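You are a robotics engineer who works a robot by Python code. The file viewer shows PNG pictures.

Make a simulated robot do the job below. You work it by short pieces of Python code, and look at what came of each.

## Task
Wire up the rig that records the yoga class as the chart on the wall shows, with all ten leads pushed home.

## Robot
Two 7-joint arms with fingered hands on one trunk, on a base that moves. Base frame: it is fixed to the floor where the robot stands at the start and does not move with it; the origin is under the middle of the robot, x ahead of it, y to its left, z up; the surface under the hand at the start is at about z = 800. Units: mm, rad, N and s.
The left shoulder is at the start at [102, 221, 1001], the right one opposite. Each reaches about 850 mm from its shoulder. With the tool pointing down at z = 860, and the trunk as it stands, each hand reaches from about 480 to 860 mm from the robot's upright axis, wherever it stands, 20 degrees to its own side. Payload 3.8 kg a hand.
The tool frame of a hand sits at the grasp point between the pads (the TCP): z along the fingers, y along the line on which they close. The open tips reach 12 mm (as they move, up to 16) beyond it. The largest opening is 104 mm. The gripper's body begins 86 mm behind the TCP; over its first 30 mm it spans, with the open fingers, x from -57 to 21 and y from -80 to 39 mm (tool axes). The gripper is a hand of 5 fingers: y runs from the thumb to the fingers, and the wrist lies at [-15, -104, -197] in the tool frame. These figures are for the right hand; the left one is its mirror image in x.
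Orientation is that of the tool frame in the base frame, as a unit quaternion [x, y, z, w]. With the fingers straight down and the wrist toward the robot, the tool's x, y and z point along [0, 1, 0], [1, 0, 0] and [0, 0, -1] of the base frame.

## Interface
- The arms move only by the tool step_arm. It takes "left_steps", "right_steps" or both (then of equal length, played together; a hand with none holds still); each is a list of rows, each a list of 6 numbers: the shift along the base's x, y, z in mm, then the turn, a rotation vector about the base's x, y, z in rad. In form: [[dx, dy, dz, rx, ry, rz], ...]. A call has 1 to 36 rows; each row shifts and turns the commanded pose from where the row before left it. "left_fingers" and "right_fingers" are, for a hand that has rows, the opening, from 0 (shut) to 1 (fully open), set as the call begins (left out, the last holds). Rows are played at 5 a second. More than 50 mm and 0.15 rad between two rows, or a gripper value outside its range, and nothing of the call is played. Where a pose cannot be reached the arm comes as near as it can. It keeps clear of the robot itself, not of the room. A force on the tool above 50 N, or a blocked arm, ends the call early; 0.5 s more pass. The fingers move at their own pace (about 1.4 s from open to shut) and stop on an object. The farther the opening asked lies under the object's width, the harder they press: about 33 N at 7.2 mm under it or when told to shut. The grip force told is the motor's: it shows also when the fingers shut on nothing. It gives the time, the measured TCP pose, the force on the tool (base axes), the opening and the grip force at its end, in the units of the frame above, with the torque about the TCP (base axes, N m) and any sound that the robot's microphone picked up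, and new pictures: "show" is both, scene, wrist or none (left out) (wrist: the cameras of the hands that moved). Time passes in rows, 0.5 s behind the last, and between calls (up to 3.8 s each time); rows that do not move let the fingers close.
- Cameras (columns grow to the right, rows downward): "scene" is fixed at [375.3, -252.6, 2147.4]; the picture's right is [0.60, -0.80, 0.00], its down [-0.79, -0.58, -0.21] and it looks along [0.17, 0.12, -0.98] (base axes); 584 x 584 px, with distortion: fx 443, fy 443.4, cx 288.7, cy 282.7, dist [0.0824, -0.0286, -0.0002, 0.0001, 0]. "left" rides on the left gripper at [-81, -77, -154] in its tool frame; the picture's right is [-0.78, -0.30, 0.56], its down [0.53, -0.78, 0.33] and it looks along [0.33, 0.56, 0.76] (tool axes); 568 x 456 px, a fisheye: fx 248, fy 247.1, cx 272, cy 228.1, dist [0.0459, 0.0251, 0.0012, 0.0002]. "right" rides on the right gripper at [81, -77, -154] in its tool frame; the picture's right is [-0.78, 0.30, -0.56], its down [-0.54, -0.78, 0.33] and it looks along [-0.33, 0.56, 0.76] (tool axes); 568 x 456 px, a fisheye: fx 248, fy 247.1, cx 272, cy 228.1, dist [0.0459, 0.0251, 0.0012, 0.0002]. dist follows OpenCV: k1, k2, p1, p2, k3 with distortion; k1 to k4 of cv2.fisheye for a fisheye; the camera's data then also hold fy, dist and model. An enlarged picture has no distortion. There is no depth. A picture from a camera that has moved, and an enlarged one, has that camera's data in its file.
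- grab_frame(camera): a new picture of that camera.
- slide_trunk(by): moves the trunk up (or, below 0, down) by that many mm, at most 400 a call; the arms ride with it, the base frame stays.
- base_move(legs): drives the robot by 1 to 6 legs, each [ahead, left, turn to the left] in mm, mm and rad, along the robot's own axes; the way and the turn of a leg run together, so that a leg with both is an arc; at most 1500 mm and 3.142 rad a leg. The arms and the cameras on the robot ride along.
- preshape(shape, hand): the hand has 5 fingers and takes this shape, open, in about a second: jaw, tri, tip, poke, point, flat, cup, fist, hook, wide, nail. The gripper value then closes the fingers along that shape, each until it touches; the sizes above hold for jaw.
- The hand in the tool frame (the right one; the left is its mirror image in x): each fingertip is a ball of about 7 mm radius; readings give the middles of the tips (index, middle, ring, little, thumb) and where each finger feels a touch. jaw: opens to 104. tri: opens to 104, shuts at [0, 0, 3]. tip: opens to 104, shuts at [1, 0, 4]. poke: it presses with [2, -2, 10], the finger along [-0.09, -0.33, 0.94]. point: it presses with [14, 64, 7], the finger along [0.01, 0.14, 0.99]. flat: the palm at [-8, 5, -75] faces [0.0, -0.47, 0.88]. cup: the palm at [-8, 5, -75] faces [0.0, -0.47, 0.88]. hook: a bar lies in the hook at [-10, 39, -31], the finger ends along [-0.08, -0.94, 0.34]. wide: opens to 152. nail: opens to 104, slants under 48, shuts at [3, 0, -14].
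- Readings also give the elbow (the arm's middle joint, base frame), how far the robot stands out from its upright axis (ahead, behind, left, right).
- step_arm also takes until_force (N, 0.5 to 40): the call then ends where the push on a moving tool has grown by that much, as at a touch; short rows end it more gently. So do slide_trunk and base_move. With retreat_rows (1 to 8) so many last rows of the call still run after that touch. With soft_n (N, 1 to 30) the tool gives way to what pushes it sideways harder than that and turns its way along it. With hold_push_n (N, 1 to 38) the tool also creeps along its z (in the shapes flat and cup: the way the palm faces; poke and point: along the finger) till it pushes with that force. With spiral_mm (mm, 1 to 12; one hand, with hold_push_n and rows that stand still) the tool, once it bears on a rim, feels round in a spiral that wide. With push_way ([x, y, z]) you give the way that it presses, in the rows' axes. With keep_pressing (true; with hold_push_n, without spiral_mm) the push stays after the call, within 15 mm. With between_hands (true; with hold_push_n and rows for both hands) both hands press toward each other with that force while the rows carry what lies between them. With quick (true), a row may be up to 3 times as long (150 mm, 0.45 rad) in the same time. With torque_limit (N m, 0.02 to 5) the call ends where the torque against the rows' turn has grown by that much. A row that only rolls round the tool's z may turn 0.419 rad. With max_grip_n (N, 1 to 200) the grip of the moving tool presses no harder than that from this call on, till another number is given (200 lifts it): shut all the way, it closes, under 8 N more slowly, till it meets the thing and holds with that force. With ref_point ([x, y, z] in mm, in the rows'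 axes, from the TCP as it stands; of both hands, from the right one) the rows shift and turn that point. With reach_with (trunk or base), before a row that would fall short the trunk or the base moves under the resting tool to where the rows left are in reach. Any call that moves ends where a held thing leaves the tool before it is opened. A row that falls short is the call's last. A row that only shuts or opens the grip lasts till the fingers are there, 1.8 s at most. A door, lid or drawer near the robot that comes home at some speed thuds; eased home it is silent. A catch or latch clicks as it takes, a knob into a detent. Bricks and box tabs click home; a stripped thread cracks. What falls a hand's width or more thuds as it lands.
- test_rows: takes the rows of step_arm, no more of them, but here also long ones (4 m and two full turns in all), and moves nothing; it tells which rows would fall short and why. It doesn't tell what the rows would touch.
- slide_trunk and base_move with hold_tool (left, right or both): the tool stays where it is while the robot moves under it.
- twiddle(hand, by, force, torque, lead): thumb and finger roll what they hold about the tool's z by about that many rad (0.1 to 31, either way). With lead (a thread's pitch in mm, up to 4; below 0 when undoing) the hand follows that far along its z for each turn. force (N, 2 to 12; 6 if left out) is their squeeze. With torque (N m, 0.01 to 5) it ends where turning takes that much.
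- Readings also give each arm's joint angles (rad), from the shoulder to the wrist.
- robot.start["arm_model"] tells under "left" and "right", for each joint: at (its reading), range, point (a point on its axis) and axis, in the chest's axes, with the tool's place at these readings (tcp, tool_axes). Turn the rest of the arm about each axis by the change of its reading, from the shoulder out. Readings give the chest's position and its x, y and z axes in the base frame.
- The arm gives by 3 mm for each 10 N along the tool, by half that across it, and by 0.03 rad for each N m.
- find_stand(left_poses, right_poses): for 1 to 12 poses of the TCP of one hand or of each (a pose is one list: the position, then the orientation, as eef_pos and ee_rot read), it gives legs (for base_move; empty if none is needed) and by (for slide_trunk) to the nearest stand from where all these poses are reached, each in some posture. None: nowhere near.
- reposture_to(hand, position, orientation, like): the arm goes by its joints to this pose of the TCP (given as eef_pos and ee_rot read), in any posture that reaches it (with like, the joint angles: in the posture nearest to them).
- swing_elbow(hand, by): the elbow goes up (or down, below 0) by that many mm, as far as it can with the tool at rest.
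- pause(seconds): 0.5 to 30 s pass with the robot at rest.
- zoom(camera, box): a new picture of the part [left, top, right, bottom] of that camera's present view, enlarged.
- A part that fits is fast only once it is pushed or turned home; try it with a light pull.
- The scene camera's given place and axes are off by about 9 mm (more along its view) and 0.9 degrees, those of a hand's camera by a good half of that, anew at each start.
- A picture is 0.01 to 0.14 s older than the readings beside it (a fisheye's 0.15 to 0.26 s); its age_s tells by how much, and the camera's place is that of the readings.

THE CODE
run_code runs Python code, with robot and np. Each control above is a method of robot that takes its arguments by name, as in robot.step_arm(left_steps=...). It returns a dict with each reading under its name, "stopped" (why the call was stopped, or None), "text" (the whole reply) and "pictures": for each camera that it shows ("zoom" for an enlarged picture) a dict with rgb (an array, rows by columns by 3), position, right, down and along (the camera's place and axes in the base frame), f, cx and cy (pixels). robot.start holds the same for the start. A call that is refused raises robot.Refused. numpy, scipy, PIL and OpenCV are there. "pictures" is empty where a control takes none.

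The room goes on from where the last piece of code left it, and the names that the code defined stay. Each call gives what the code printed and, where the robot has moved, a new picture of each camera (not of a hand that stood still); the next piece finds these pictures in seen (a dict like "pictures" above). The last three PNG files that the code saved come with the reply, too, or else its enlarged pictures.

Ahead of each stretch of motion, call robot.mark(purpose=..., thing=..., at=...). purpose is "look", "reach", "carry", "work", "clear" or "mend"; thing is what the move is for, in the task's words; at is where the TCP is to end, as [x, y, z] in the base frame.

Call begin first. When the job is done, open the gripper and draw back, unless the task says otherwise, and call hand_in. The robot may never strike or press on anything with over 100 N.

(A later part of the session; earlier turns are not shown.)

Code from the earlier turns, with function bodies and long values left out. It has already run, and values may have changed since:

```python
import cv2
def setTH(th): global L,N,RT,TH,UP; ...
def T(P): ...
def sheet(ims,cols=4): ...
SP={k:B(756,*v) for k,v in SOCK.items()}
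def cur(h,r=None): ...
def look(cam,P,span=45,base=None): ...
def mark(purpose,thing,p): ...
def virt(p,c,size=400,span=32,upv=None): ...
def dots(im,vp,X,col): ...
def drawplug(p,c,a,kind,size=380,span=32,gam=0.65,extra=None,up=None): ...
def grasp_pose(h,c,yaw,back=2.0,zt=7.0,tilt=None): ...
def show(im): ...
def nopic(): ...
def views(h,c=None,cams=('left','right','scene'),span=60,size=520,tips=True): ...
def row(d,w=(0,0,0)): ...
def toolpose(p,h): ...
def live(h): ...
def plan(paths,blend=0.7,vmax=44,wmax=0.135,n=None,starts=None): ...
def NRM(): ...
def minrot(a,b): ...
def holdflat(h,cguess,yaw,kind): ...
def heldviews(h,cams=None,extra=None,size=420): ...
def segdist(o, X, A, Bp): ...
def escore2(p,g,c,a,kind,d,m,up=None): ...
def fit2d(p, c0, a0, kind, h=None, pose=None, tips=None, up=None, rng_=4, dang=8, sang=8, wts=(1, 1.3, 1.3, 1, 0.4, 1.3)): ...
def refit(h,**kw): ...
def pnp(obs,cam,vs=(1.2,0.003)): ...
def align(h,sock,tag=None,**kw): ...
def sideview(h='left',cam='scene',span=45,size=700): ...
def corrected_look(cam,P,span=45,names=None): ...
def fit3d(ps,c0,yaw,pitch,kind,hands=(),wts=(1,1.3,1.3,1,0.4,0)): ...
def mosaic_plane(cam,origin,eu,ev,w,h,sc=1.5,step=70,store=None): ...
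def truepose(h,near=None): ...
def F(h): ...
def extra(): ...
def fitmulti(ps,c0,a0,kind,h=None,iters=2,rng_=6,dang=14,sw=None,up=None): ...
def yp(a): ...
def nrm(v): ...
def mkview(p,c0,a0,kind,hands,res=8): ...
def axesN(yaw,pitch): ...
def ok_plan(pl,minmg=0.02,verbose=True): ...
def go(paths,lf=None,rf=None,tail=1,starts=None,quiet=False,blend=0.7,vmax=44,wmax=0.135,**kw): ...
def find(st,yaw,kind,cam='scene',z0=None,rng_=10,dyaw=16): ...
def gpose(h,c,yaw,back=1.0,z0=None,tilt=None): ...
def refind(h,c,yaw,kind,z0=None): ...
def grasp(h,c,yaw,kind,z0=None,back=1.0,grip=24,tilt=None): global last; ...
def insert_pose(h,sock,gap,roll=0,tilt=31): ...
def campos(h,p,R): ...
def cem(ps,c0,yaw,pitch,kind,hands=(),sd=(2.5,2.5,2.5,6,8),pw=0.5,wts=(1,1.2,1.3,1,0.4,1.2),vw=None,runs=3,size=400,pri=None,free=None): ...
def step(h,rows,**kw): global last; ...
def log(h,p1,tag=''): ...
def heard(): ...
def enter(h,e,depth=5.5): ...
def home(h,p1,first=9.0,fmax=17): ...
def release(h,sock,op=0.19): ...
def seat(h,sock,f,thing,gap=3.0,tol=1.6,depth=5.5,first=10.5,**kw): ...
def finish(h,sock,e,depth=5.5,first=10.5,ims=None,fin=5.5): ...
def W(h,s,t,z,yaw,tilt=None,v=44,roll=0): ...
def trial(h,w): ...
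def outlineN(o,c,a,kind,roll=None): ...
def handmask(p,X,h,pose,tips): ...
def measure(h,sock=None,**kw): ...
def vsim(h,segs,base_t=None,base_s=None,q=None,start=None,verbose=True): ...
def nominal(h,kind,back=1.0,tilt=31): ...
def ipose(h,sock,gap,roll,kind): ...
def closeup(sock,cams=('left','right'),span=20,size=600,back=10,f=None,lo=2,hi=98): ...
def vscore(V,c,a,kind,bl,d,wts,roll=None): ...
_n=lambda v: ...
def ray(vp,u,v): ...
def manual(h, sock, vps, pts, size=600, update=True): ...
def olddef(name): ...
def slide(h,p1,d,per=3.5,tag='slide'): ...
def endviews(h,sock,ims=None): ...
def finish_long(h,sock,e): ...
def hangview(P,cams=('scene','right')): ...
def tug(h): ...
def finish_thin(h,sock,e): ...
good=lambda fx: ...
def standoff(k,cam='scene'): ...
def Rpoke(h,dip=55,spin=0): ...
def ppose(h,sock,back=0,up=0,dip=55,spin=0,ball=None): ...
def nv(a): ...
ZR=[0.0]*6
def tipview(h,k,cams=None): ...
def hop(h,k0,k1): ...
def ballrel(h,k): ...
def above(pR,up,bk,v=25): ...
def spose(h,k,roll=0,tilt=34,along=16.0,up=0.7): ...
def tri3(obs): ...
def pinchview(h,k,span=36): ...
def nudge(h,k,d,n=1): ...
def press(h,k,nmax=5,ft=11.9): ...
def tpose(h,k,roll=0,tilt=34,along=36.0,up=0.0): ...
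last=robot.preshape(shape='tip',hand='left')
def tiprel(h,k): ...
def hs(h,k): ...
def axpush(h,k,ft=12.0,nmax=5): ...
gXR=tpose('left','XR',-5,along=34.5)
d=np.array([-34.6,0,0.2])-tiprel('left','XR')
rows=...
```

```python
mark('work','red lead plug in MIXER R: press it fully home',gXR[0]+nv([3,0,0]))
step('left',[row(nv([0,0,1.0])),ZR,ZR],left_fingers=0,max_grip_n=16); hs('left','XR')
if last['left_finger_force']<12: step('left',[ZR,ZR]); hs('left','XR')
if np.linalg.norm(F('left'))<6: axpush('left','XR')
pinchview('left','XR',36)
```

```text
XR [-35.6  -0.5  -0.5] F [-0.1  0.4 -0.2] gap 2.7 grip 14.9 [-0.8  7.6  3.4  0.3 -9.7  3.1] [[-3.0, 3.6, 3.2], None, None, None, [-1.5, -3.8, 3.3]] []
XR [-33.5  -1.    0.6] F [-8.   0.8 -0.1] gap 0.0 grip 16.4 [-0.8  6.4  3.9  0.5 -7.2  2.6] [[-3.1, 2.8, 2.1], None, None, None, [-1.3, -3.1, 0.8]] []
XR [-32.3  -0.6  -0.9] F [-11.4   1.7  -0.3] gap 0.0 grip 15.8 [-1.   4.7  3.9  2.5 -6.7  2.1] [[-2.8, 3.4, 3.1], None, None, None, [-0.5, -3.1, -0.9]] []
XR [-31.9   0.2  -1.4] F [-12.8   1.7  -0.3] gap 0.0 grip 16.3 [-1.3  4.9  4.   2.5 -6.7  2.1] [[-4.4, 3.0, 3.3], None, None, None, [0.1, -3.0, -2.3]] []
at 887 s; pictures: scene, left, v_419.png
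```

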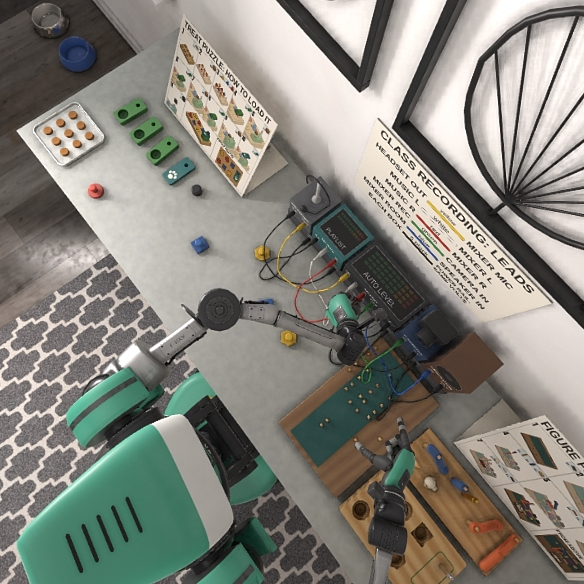

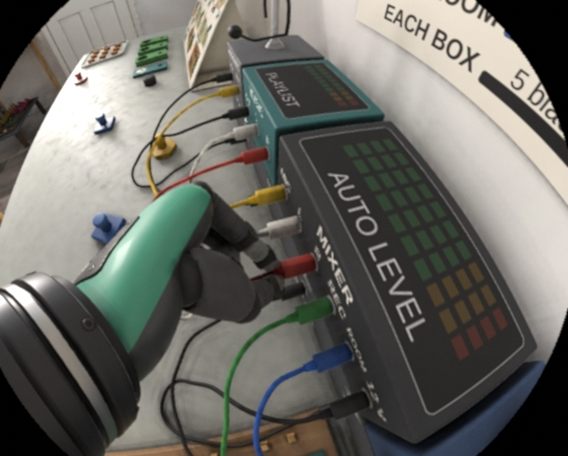

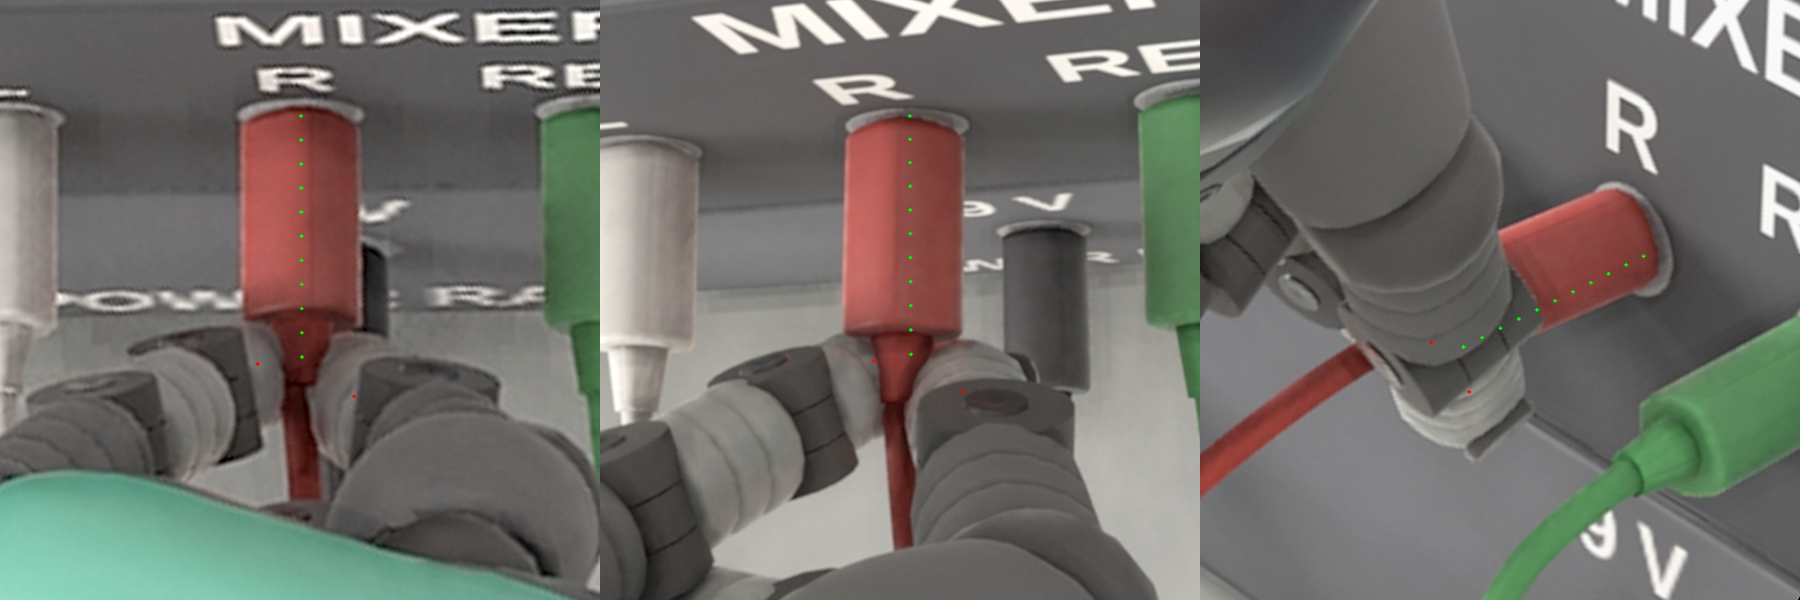

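```python
parkL=W('left',545,46,1010,-80,42)
mark('clear','red lead plug in MIXER R',parkL[0])
step('left',[row(nv([-3.2,0,0])),row(nv([-3.2,0,0]))]); print(F('left').round(1))
step('left',[ZR,ZR],left_fingers=0.15); print(F('left').round(1),last['left_finger_gap'],tiprel('left','XR').round(1))
gS=tpose('right','S15',5,along=34.5)
p,R=cur('left')
wl=[(p+nv([-3,0,24]),R,10),(p+nv([-35,15,65]),R,30),W('left',620,0,1005,-40,38),parkL]
wr=[W('right',640,-400,1000,25,35),above(gS,50,22),above(gS,20,2,10)]
vsim('left',[('back',wl)]); vsim('right',[('S15',wr+[gS])])
p,R=gS; print('right wrist',T(p+R@[-15,-104,-197]).round(),'cam',T(p+R@[81,-77,-154]).round())
pl=plan({'left':wl,'right':wr})
for i in range(0,len(pl['left']['P']),2):
    pts={}
    for h,sx in(('left',-1),('right',1)):
        P,Rr=pl[h]['P'][i],pl[h]['R'][i]; pts[h]=np.array([P+Rr@np.array(x) for x in([0,60,0],[0,-60,0],[-15*sx,-104,-197],[81*sx,-77,-154],[-15*sx,-30,-90])])
    print(i,np.linalg.norm(pts['left'][:,None]-pts['right'][None],axis=2).min().round(),end=' | ')
show(sheet([standoff(k)[1] for k in ('MIC','XL','XR','S15')],4))
```

```text
[-3.4  1.4  0.2]
[-0.9  0.2 -1.4] 14.8 [-32.5  -0.3  -0.5]
back     18 left sim err 0.0 margin,row,joint (0.16, 14, 4) q [ 1.5   1.62 -1.26  2.31 -1.69  0.69 -1.94] elbow [ 146.  355. 1128.]
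          sh-wrist 294..542
S15      18 right sim err 0.0 margin,row,joint (0.19, 4, 4) q [ 1.8   0.7  -1.82  1.55 -2.29  1.52 -0.4 ] elbow [ 372. -547. 1130.]
          sh-wrist 302..485
right wrist [ 610. -330. 1066.] cam [ 713. -358. 1082.]
0 212.0 | 2 220.0 | 4 210.0 | 6 212.0 | 8 247.0 | 10 281.0 | 12 321.0 | 14 348.0 | 16 382.0 | 18 394.0 |
at 890 s; pictures: scene, left, v_420.png
```

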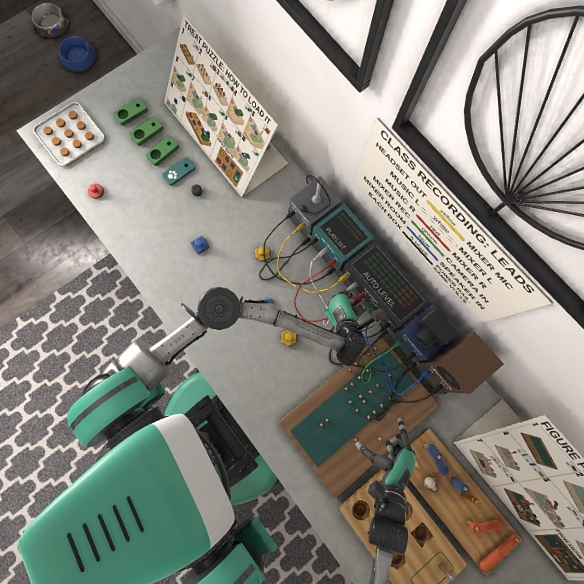

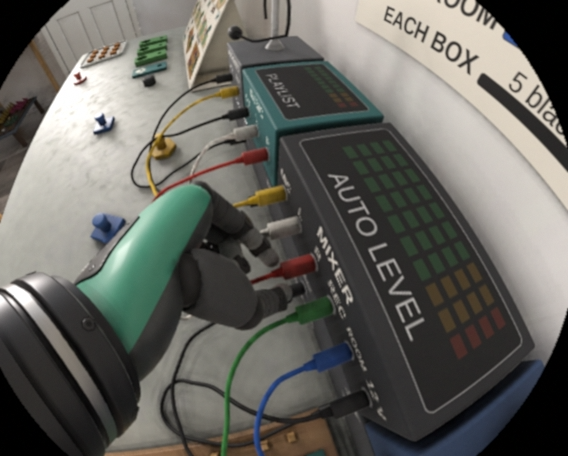

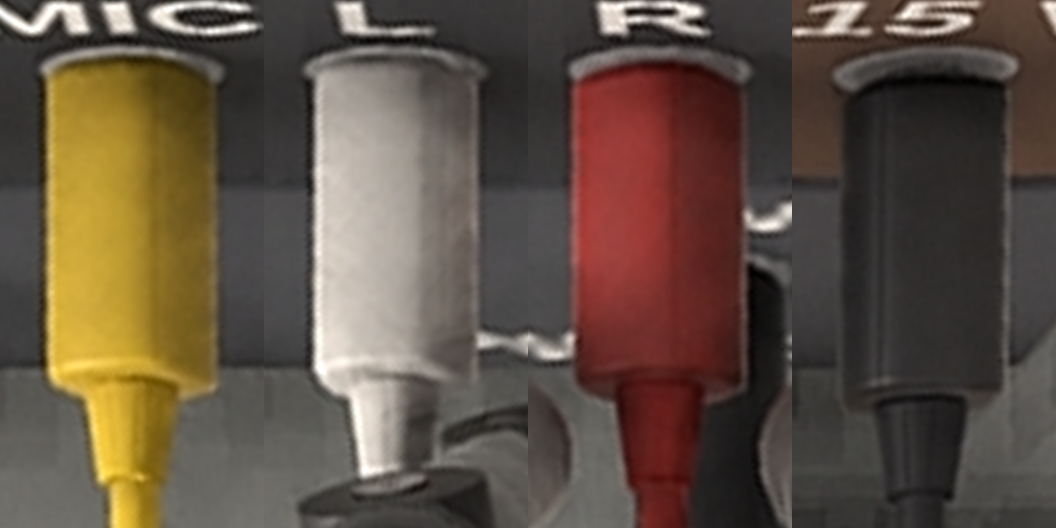

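```python
last=robot.preshape(shape='tip',hand='right')
mark('reach','black lead plug in SPEAKER 15 V: grip it to press it fully home',gS[0])
go({'left':wl,'right':wr},rf=0.16,tail=2)
hs('right','S15'); pinchview('right','S15',42)
```

```text
left sim err 0.0 margin,row,joint (0.16, 14, 4) q [ 1.5   1.62 -1.26  2.31 -1.69  0.69 -1.94] elbow [ 146.  355. 1128.]
right sim err 0.0 margin,row,joint (0.19, 4, 4) q [ 1.83  0.72 -1.81  1.57 -2.27  1.55 -0.43] elbow [ 369. -551. 1138.]
left T [ 545.    46.  1012.1] yaw -80.2 pitch 11.2 F [-0.6  0.7  0. ] gap 14.5 grip 0.1 q [ 2.12  1.62 -1.87  2.31 -1.7   0.71 -1.95]
right T [ 731.1 -422.3  923.3] yaw -0.1 pitch 2.9 F [ 0.6  0.9 -0.4] gap 14.9 grip 0.0 q [ 1.81  0.72 -1.78  1.57 -2.29  1.55 -0.44]
  t 898.2 stopped: None | left_mean force: [0.2, 0.12, 0.35] | right_mean force: [-0.15, 0.12, 0.45] | left joints allow a turn about the tool's z of: [0.349, -5.585] | right joints allow a turn about the tool's z of: [3.84, -1.047]
S15 [-36.1  -3.1  20.6] F [-0.2  0.1  0.4] gap 14.9 grip 0.0 [  0.4  14.9   4.3   0.4 -16.3   3.1] None []
at 898 s; pictures: scene, right, left, v_423.png
```

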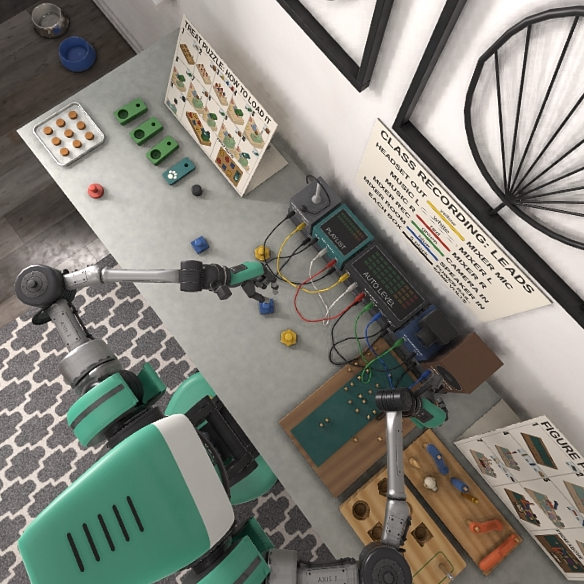

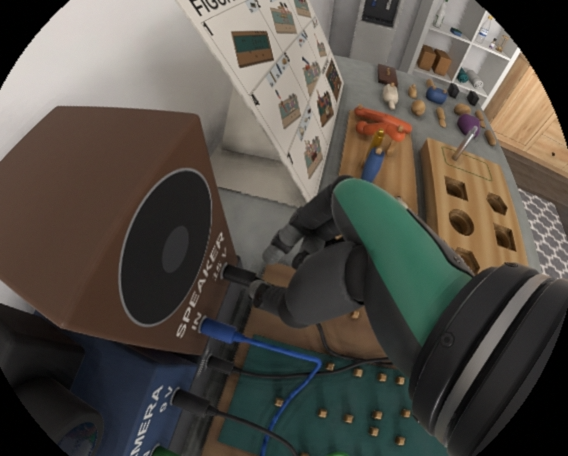

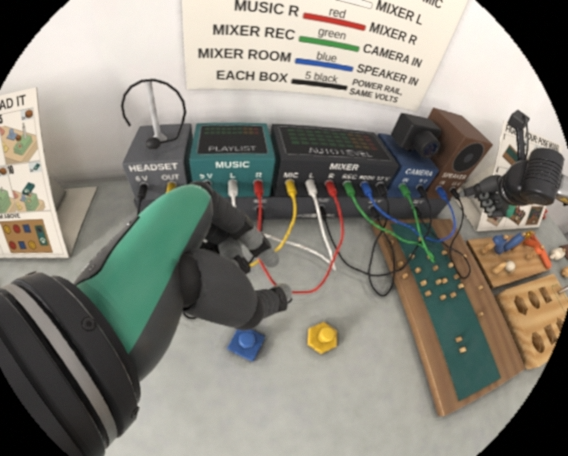

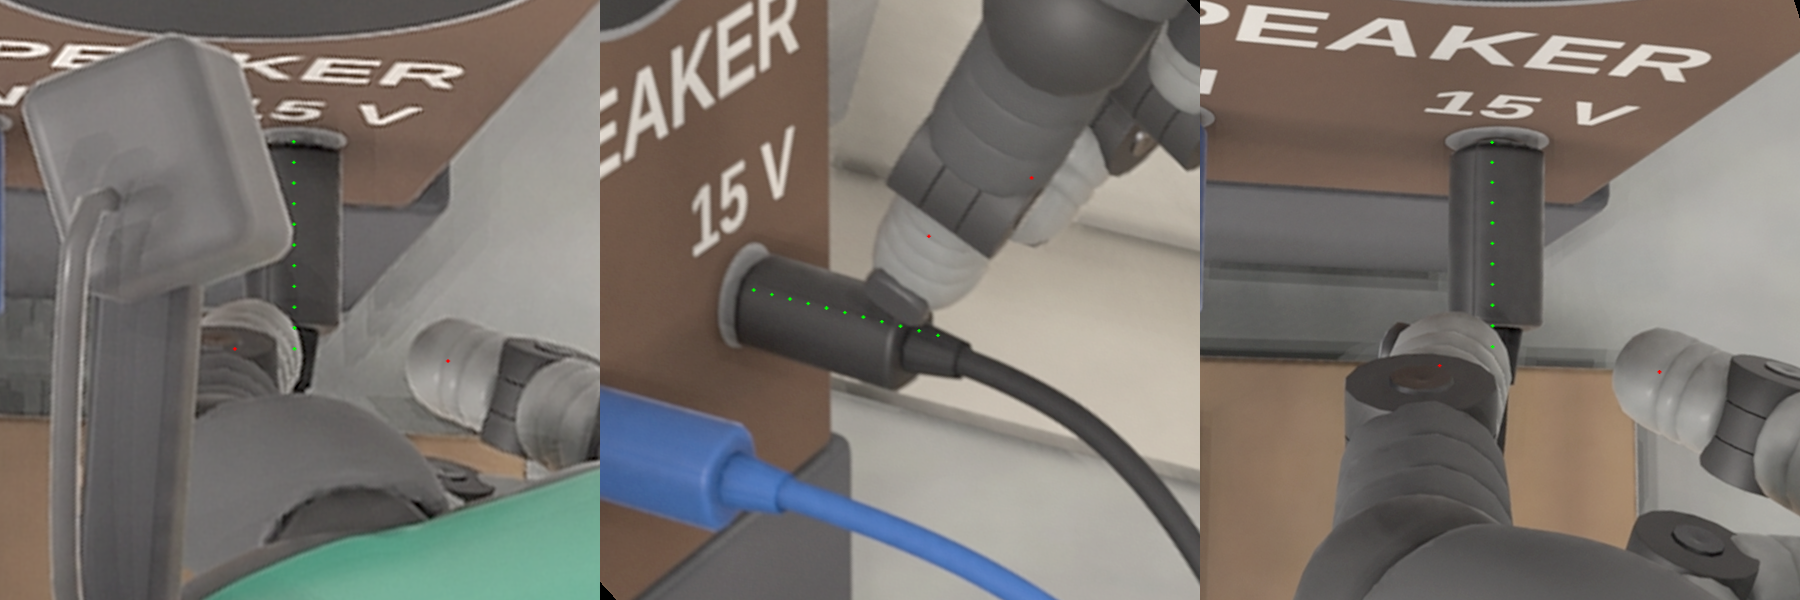

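```python
mark('work','black lead plug in SPEAKER 15 V: press it fully home',gS[0]+nv([3,0,0]))
d=np.array([-34.3,0,0.3])-tiprel('right','S15')
step('right',[row(nv(d*[0.3,0.5,0.3])),row(nv(d*[0.3,0.5,0.35])),row(nv(d*[0.2,0,0.25])),row(nv(d*[0.2,0,0.1])),ZR])
hs('right','S15'); pinchview('right','S15',36)
```

```text
S15 [-33.8   0.7   0.2] F [-0.4 -0.  -0.2] gap 14.9 grip 0.1 [  0.4  14.9   4.3   0.4 -16.3   3.1] None []
at 900 s; pictures: scene, right, v_426.png
```

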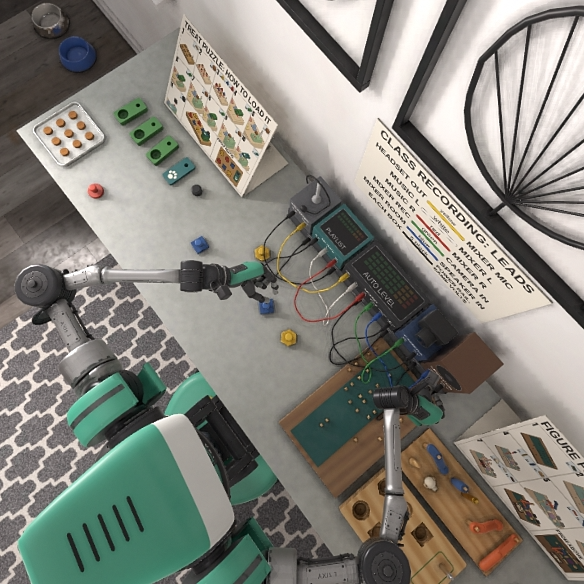

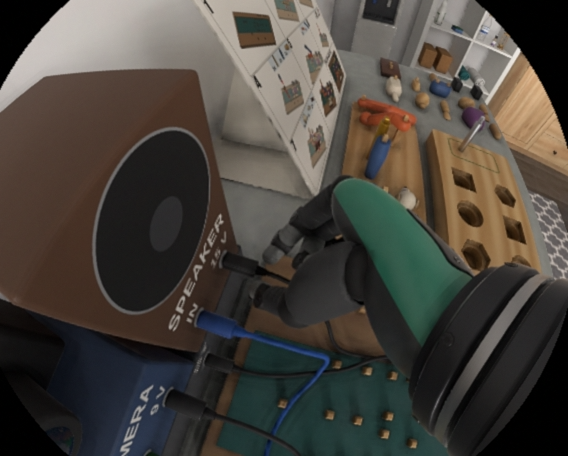

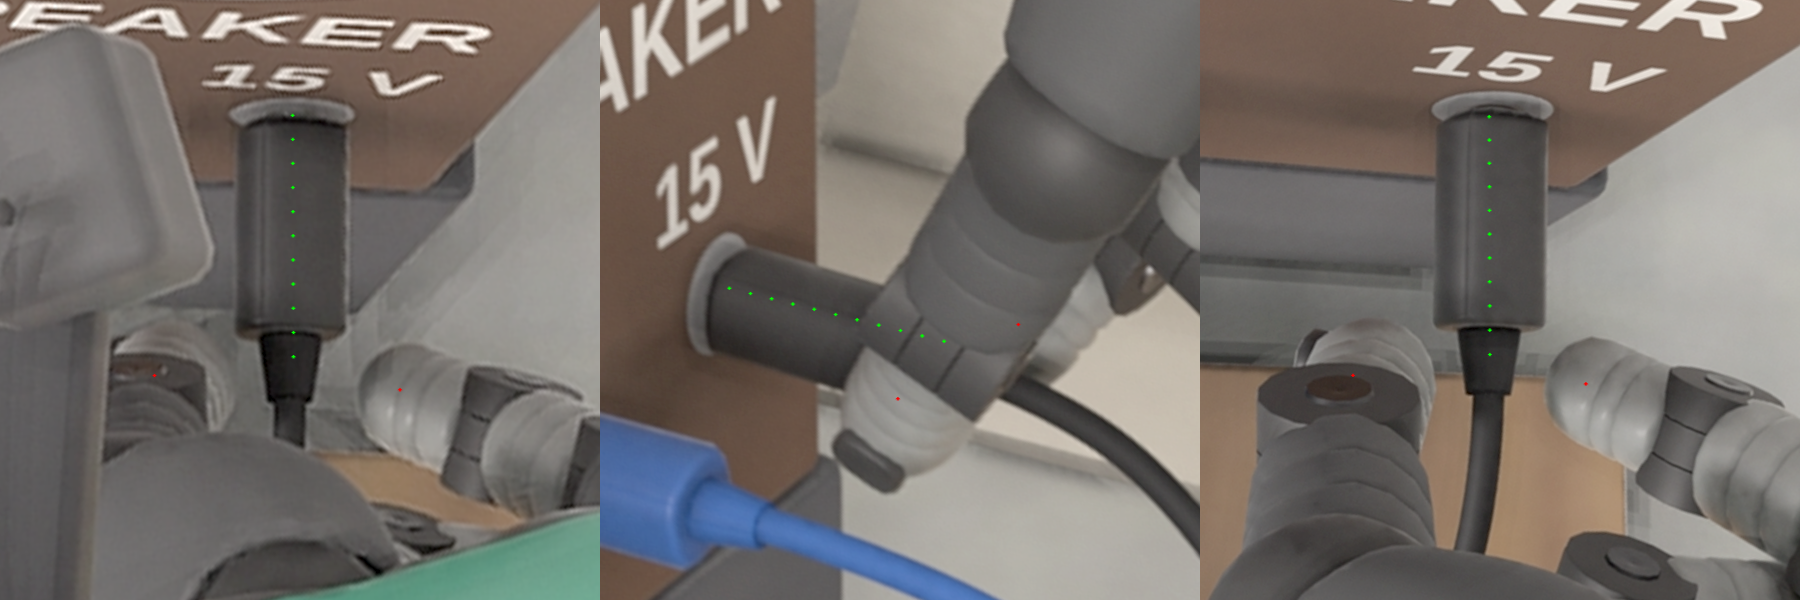

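```python
step('right',[ZR,ZR,ZR],right_fingers=0,max_grip_n=16); hs('right','S15')
if last['right_finger_force']<12: step('right',[ZR,ZR]); hs('right','S15')
if np.linalg.norm(F('right'))<6: axpush('right','S15')
pinchview('right','S15',36)
```

```text
S15 [-33.7   0.4   0.1] F [-0.4 -0.6  0.2] gap 0.0 grip 16.2 [ 0.8  5.6  5.  -1.  -8.9  2.4] [[2.1, 1.4, 4.3], None, None, None, [0.5, -4.6, 2.1]] []
S15 [-33.   -0.3  -1. ] F [-6.2 -0.7 -0. ] gap 0.0 grip 16.1 [ 0.8  5.6  5.  -0.7 -9.   3.5] [[2.4, 2.9, 3.1], None, None, None, [0.4, -3.7, 2.8]] []
S15 [-31.7  -0.6  -0.4] F [-11.3  -1.3   0.2] gap 0.0 grip 15.0 [ 0.6  6.6  4.8 -2.7 -8.9  2. ] [[1.8, 3.5, 5.2], None, None, None, [-0.8, -2.2, 1.9]] []
S15 [-31.3  -0.9  -0.1] F [-13.2  -1.7  -0.5] gap 0.0 grip 16.0 [ 0.6  6.6  4.8 -3.  -7.5  2.2] [[2.5, 3.6, 5.2], None, None, None, [-0.9, -2.9, 1.8]] []
at 904 s; pictures: scene, right, v_429.png
```

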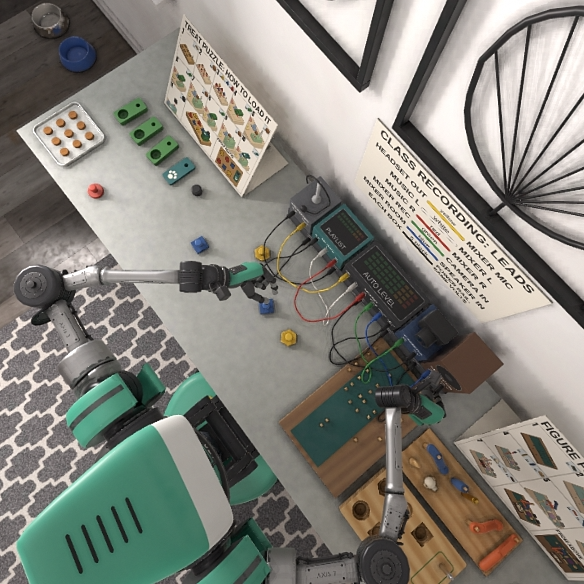

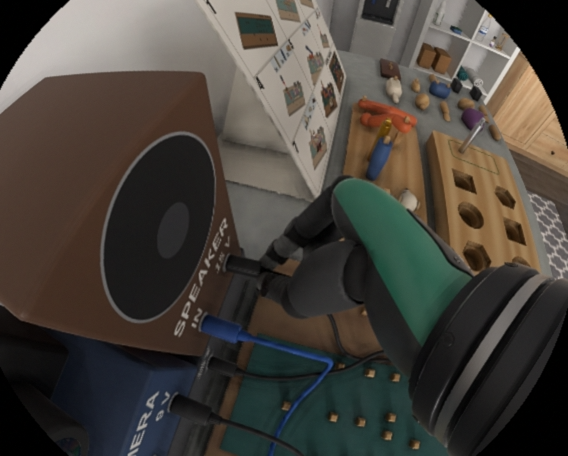

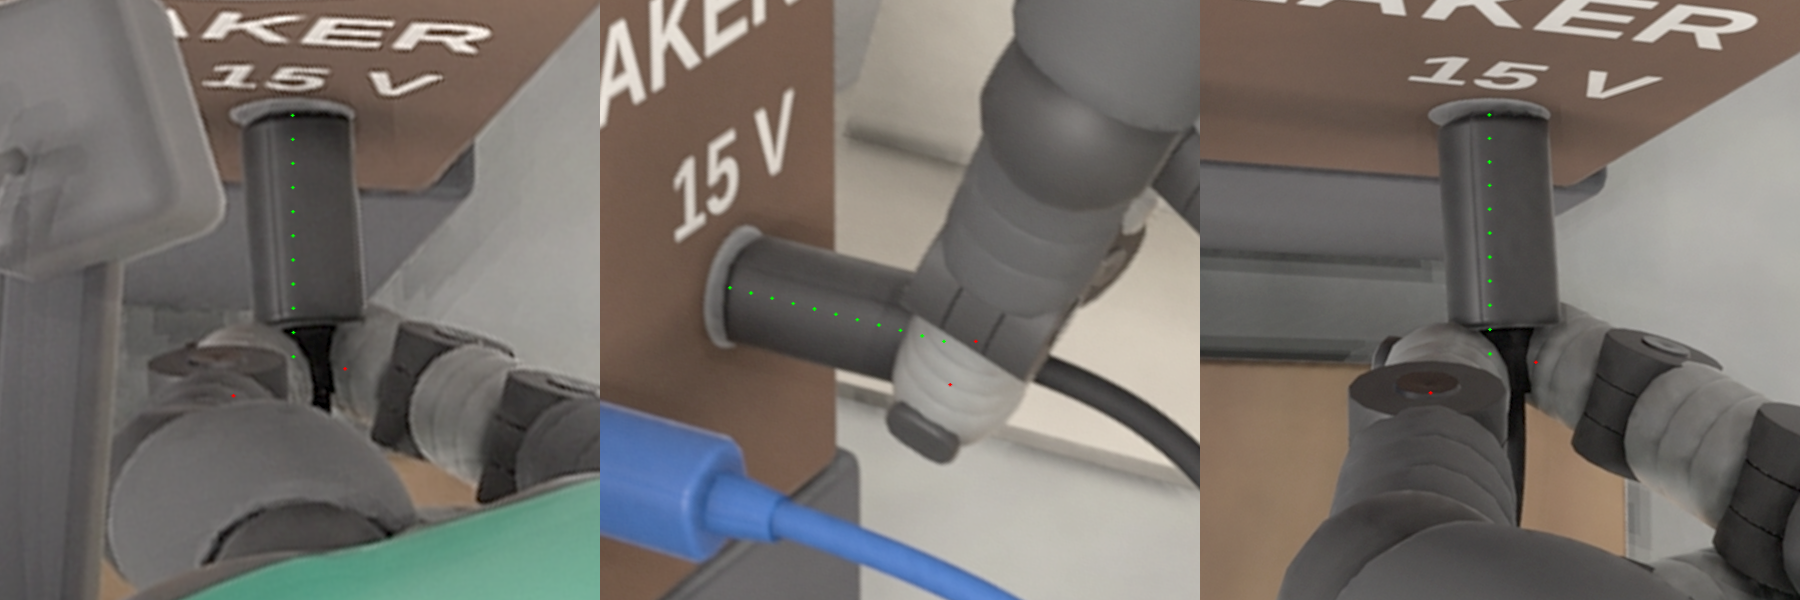

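```python
step('right',[row(nv([0.2,1.3,0])),row(nv([0.2,1.3,0])),ZR,ZR]); hs('right','S15')
pinchview('right','S15',30)
```

```text
S15 [-30.3   0.7  -1.2] F [-14.9  -3.1   0.1] gap 0.0 grip 15.7 [ 0.6  6.6  4.8 -3.  -7.8  1.8] [[2.0, 3.9, 5.2], None, None, None, [-0.4, -2.7, 1.6]] []
at 905 s; pictures: scene, v_432.png
```

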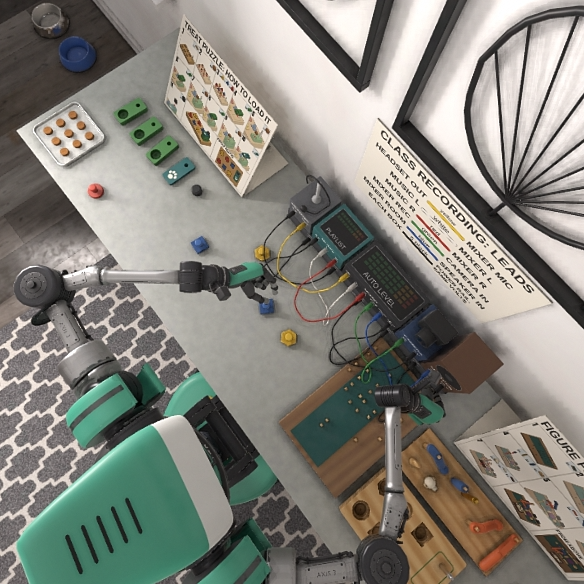

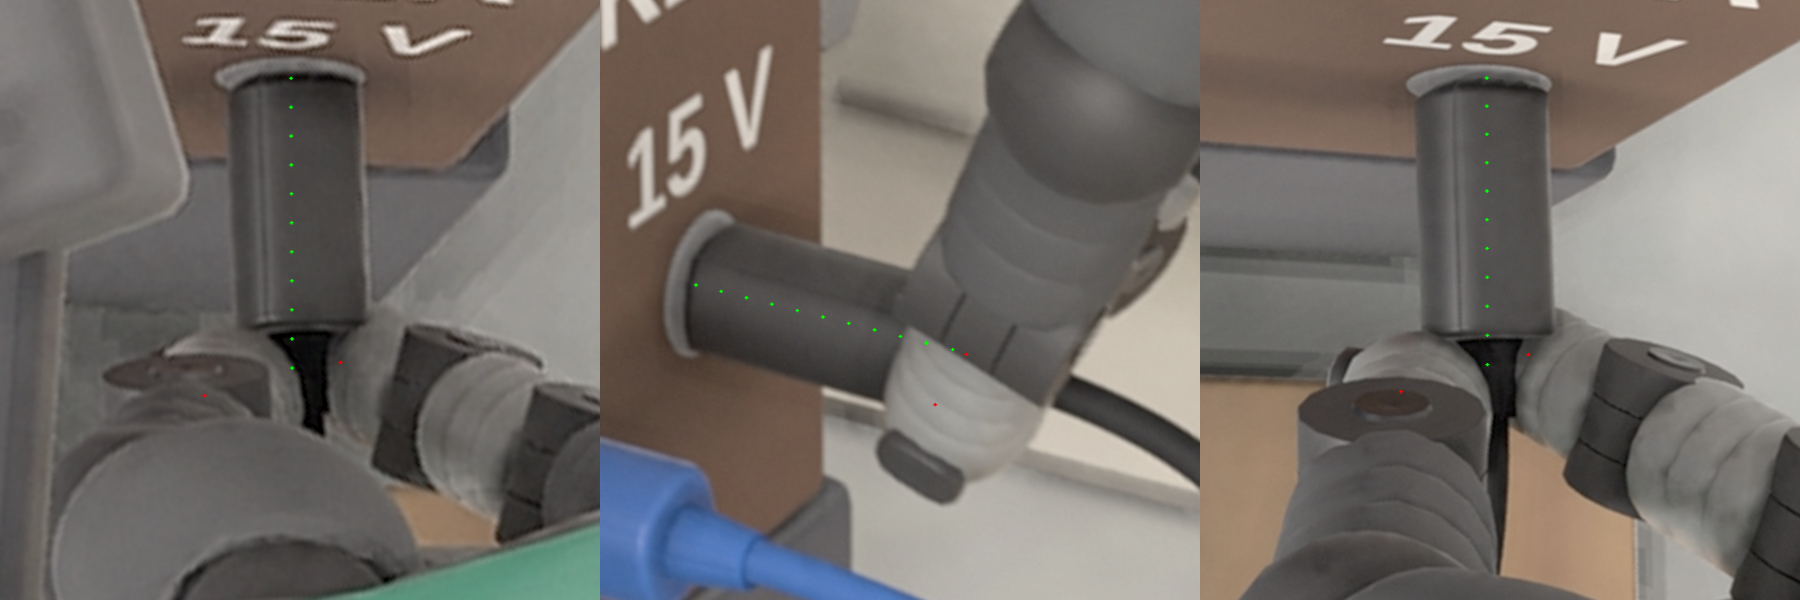

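```python
parkR=W('right',546,-384,1009,80,42)
mark('clear','black lead plug in SPEAKER 15 V',parkR[0])
step('right',[row(nv([-4,-0.7,0])),row(nv([-4,-0.7,0]))]); print(F('right').round(1))
step('right',[ZR,ZR],right_fingers=0.16); hs('right','S15')
ims=[]
for k,c in (('S15','scene'),('S15','right'),('SIN','right'),('C9','right'),('CIN','right')):
    try: ims.append(standoff(k,c)[1])
    except Exception as e: print(k,c,e)
for k in ('S15','SIN','C9','CIN'):
    P=SP[k]-NRM()*10; q=look('left',P,30); ims.append(cv2.resize(virt(q,P,400,20,upv=UP)[0],(264,264)))
show(sheet(ims,5))
```

```text
[-2.  -1.6  0.6]
S15 [-32.1   2.3  -0.7] F [-1.  -0.7 -0.3] gap 19.4 grip 0.0 [  1.6  15.8   3.8  -0.1 -15.9   3.4] None []
CIN right 'NoneType' object is not subscriptable
at 907 s; pictures: scene, right, v_433.png
```

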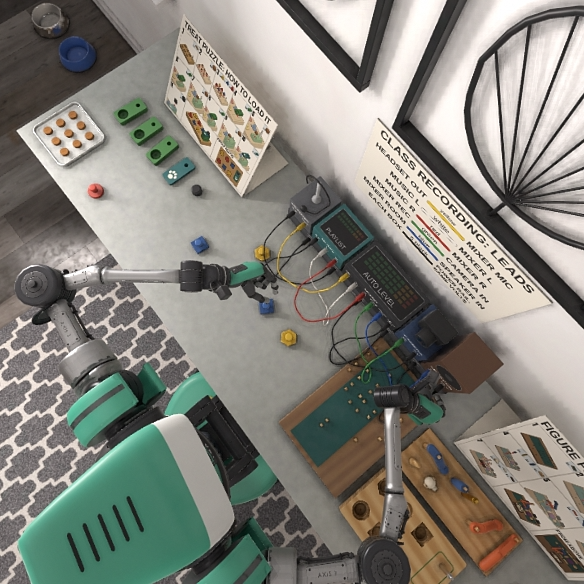

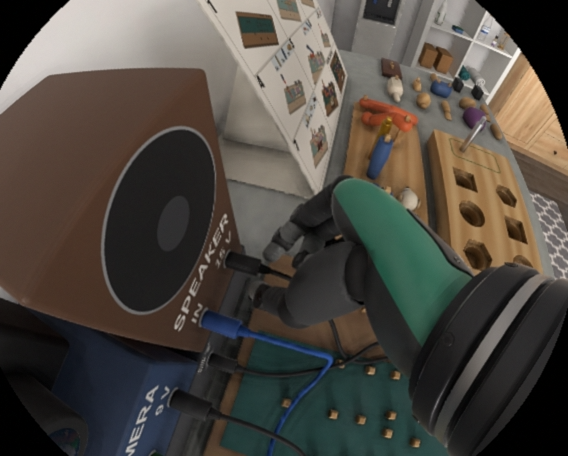

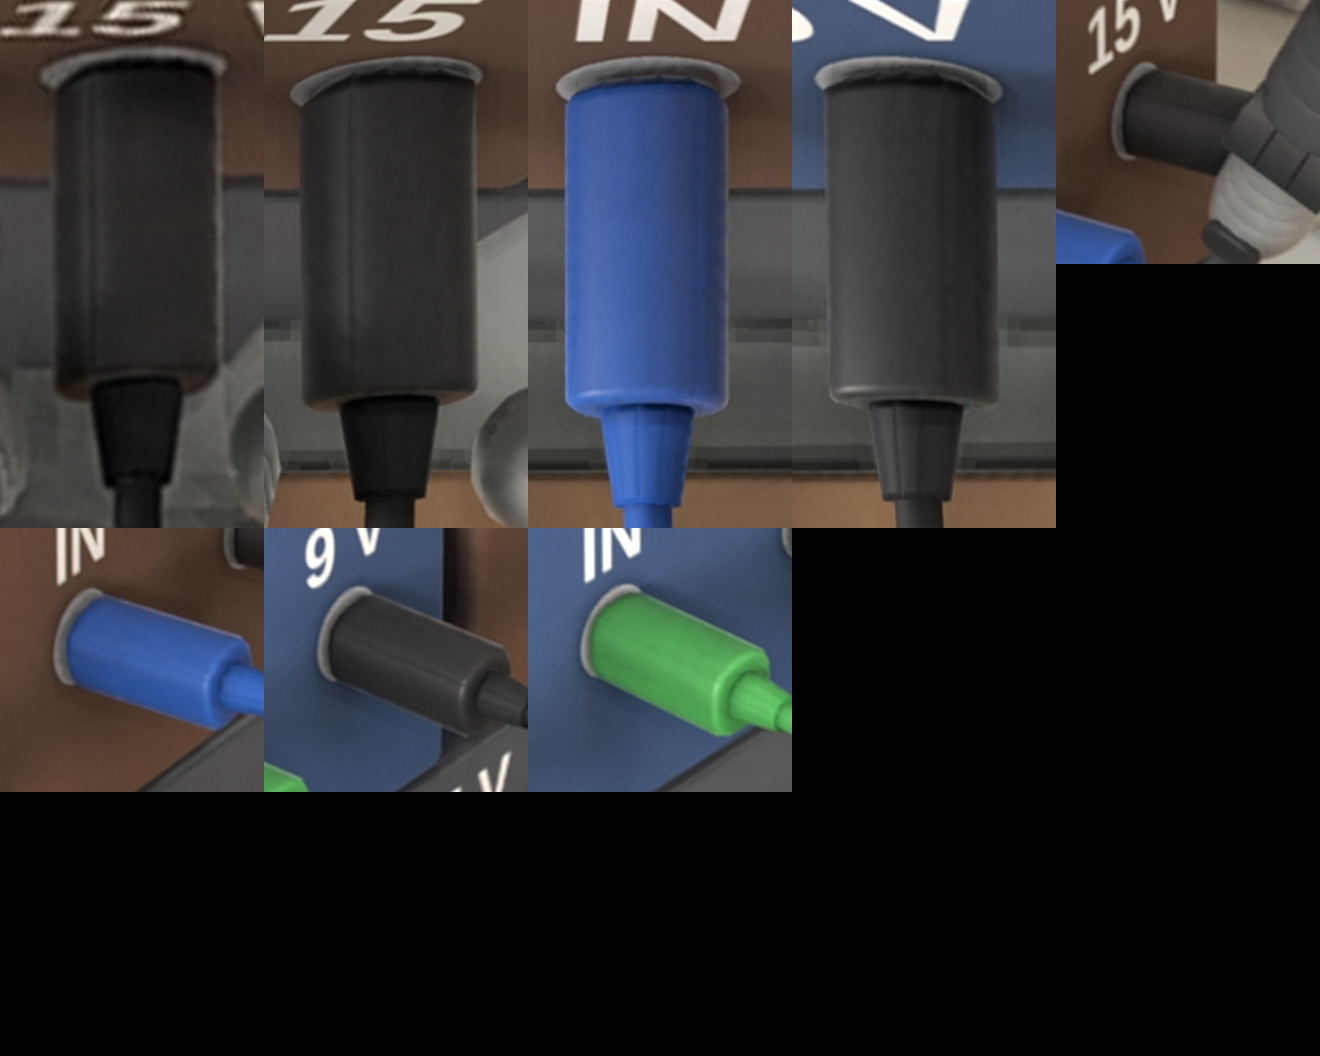

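```python
gI=tpose('right','SIN',5,along=34.0)
mark('reach','blue lead plug in SPEAKER IN: grip it to press it fully home',gI[0])
d=np.array([-34.0,0.5,0.3])-tiprel('right','SIN')
rows=[[-1,0,7],[-1,0,9],[0,0.15*d[1],7],[0,0.35*d[1],1],[0,0.35*d[1],-1],[0,0.15*d[1],-7],[1,0,-9],[1+d[0],0,-5+d[2]*0.5],[0,0,-2+d[2]*0.5]]
rows=[row(nv(r)) for r in rows]
assert 'every row' in robot.test_rows(right_steps=rows)['text']
step('right',rows+[ZR]); hs('right','SIN')
pinchview('right','SIN',36)
```

```text
SIN [-33.6   0.9   0.1] F [ 0.1 -0.3  0.4] gap 19.3 grip 0.0 [  1.6  15.8   3.8  -0.1 -15.9   3.4] None []
at 909 s; pictures: scene, right, v_436.png
```

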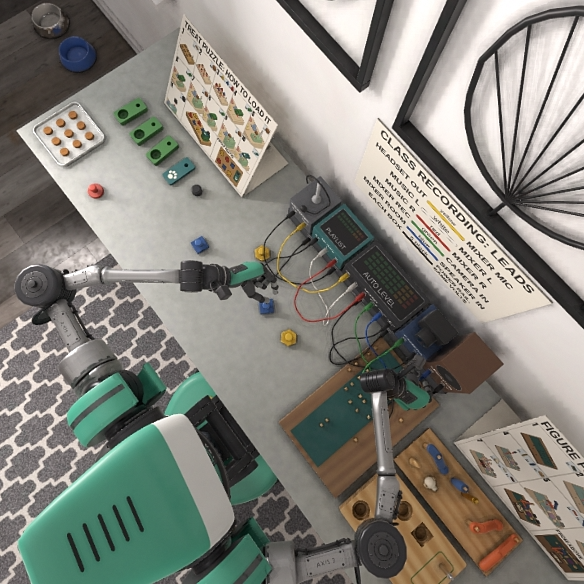

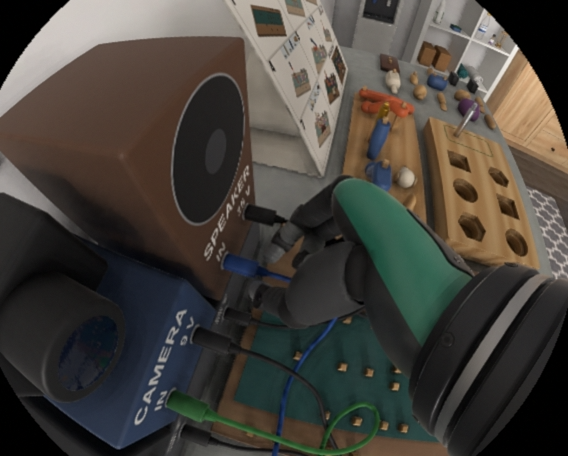

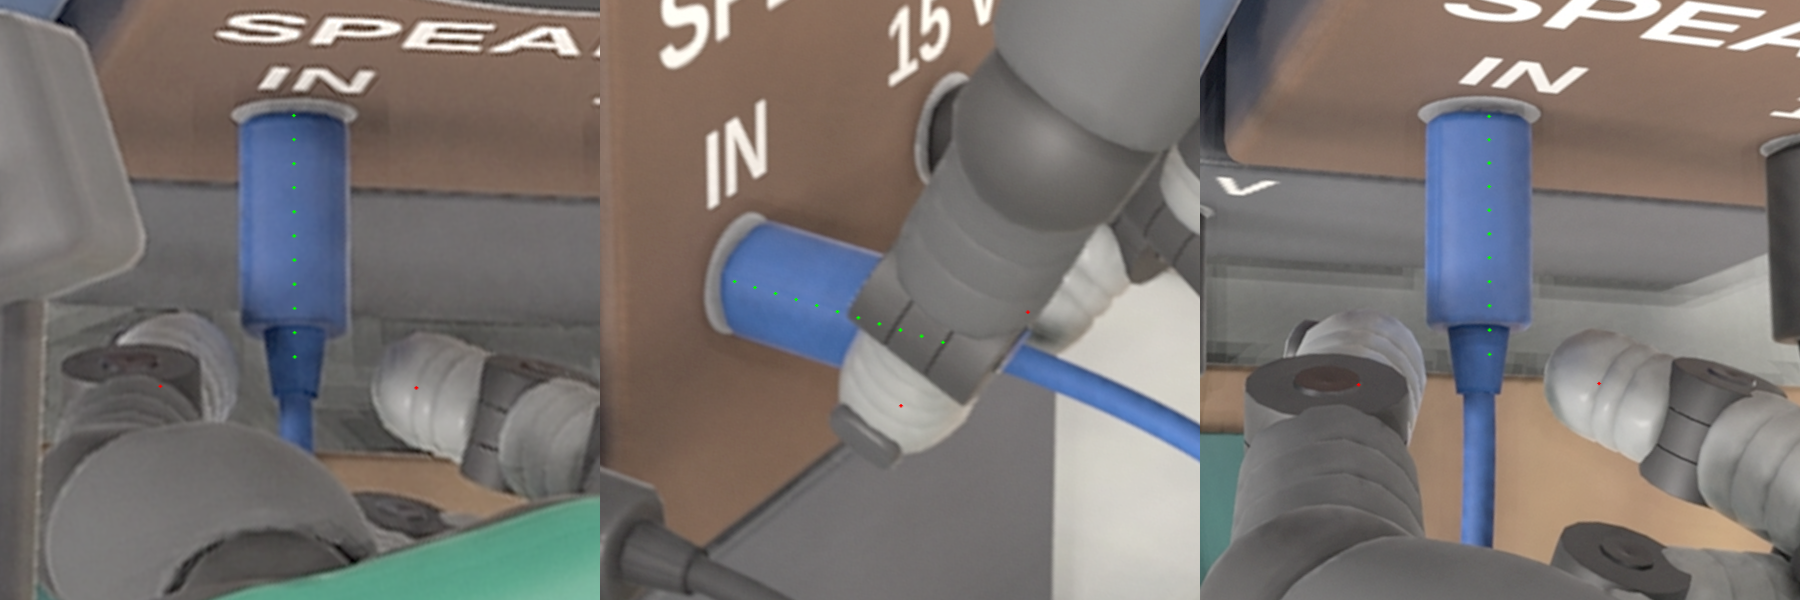

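```python
mark('work','blue lead plug in SPEAKER IN: press it fully home',gI[0]+nv([3,0,0]))
step('right',[row(nv([0,0.6,0])),ZR,ZR],right_fingers=0,max_grip_n=16); hs('right','SIN')
if last['right_finger_force']<12: step('right',[ZR,ZR]); hs('right','SIN')
if np.linalg.norm(F('right'))<6:
    step('right',[row(nv([3.2,0.5,0]))]*2+[ZR]*2); hs('right','SIN')
    axpush('right','SIN')
pinchview('right','SIN',30)
```

```text
SIN [-33.9   1.4   0.3] F [-0.6  0.3  0.4] gap 2.0 grip 7.8 [ 1.6  8.2  4.4  0.2 -9.4  3. ] [[3.3, 2.5, 4.7], None, None, None, [0.8, -2.5, 2.0]] []
SIN [-33.9   1.3   0.3] F [-1.1  1.  -0.1] gap 2.0 grip 8.2 [ 1.6  8.2  4.4  0.2 -9.4  3. ] [[3.8, 3.9, 3.8], None, None, None, [0.8, -3.1, 2.0]] []
SIN [-31.6   1.    0.6] F [-10.1   0.2  -0.1] gap 1.7 grip 16.1 [ 1.3  7.5  3.1 -1.8 -6.9  2.8] [[3.0, 3.4, 4.3], None, None, None, [-0.2, -3.0, 2.1]] []
SIN [-31.    1.3   0.6] F [-13.7   0.1   0. ] gap 0.4 grip 15.8 [ 1.8  7.5  4.5 -1.6 -6.7  3.4] [[3.1, 4.9, 4.8], None, None, None, [0.3, -2.1, 1.6]] []
at 913 s; pictures: scene, right, v_439.png
```

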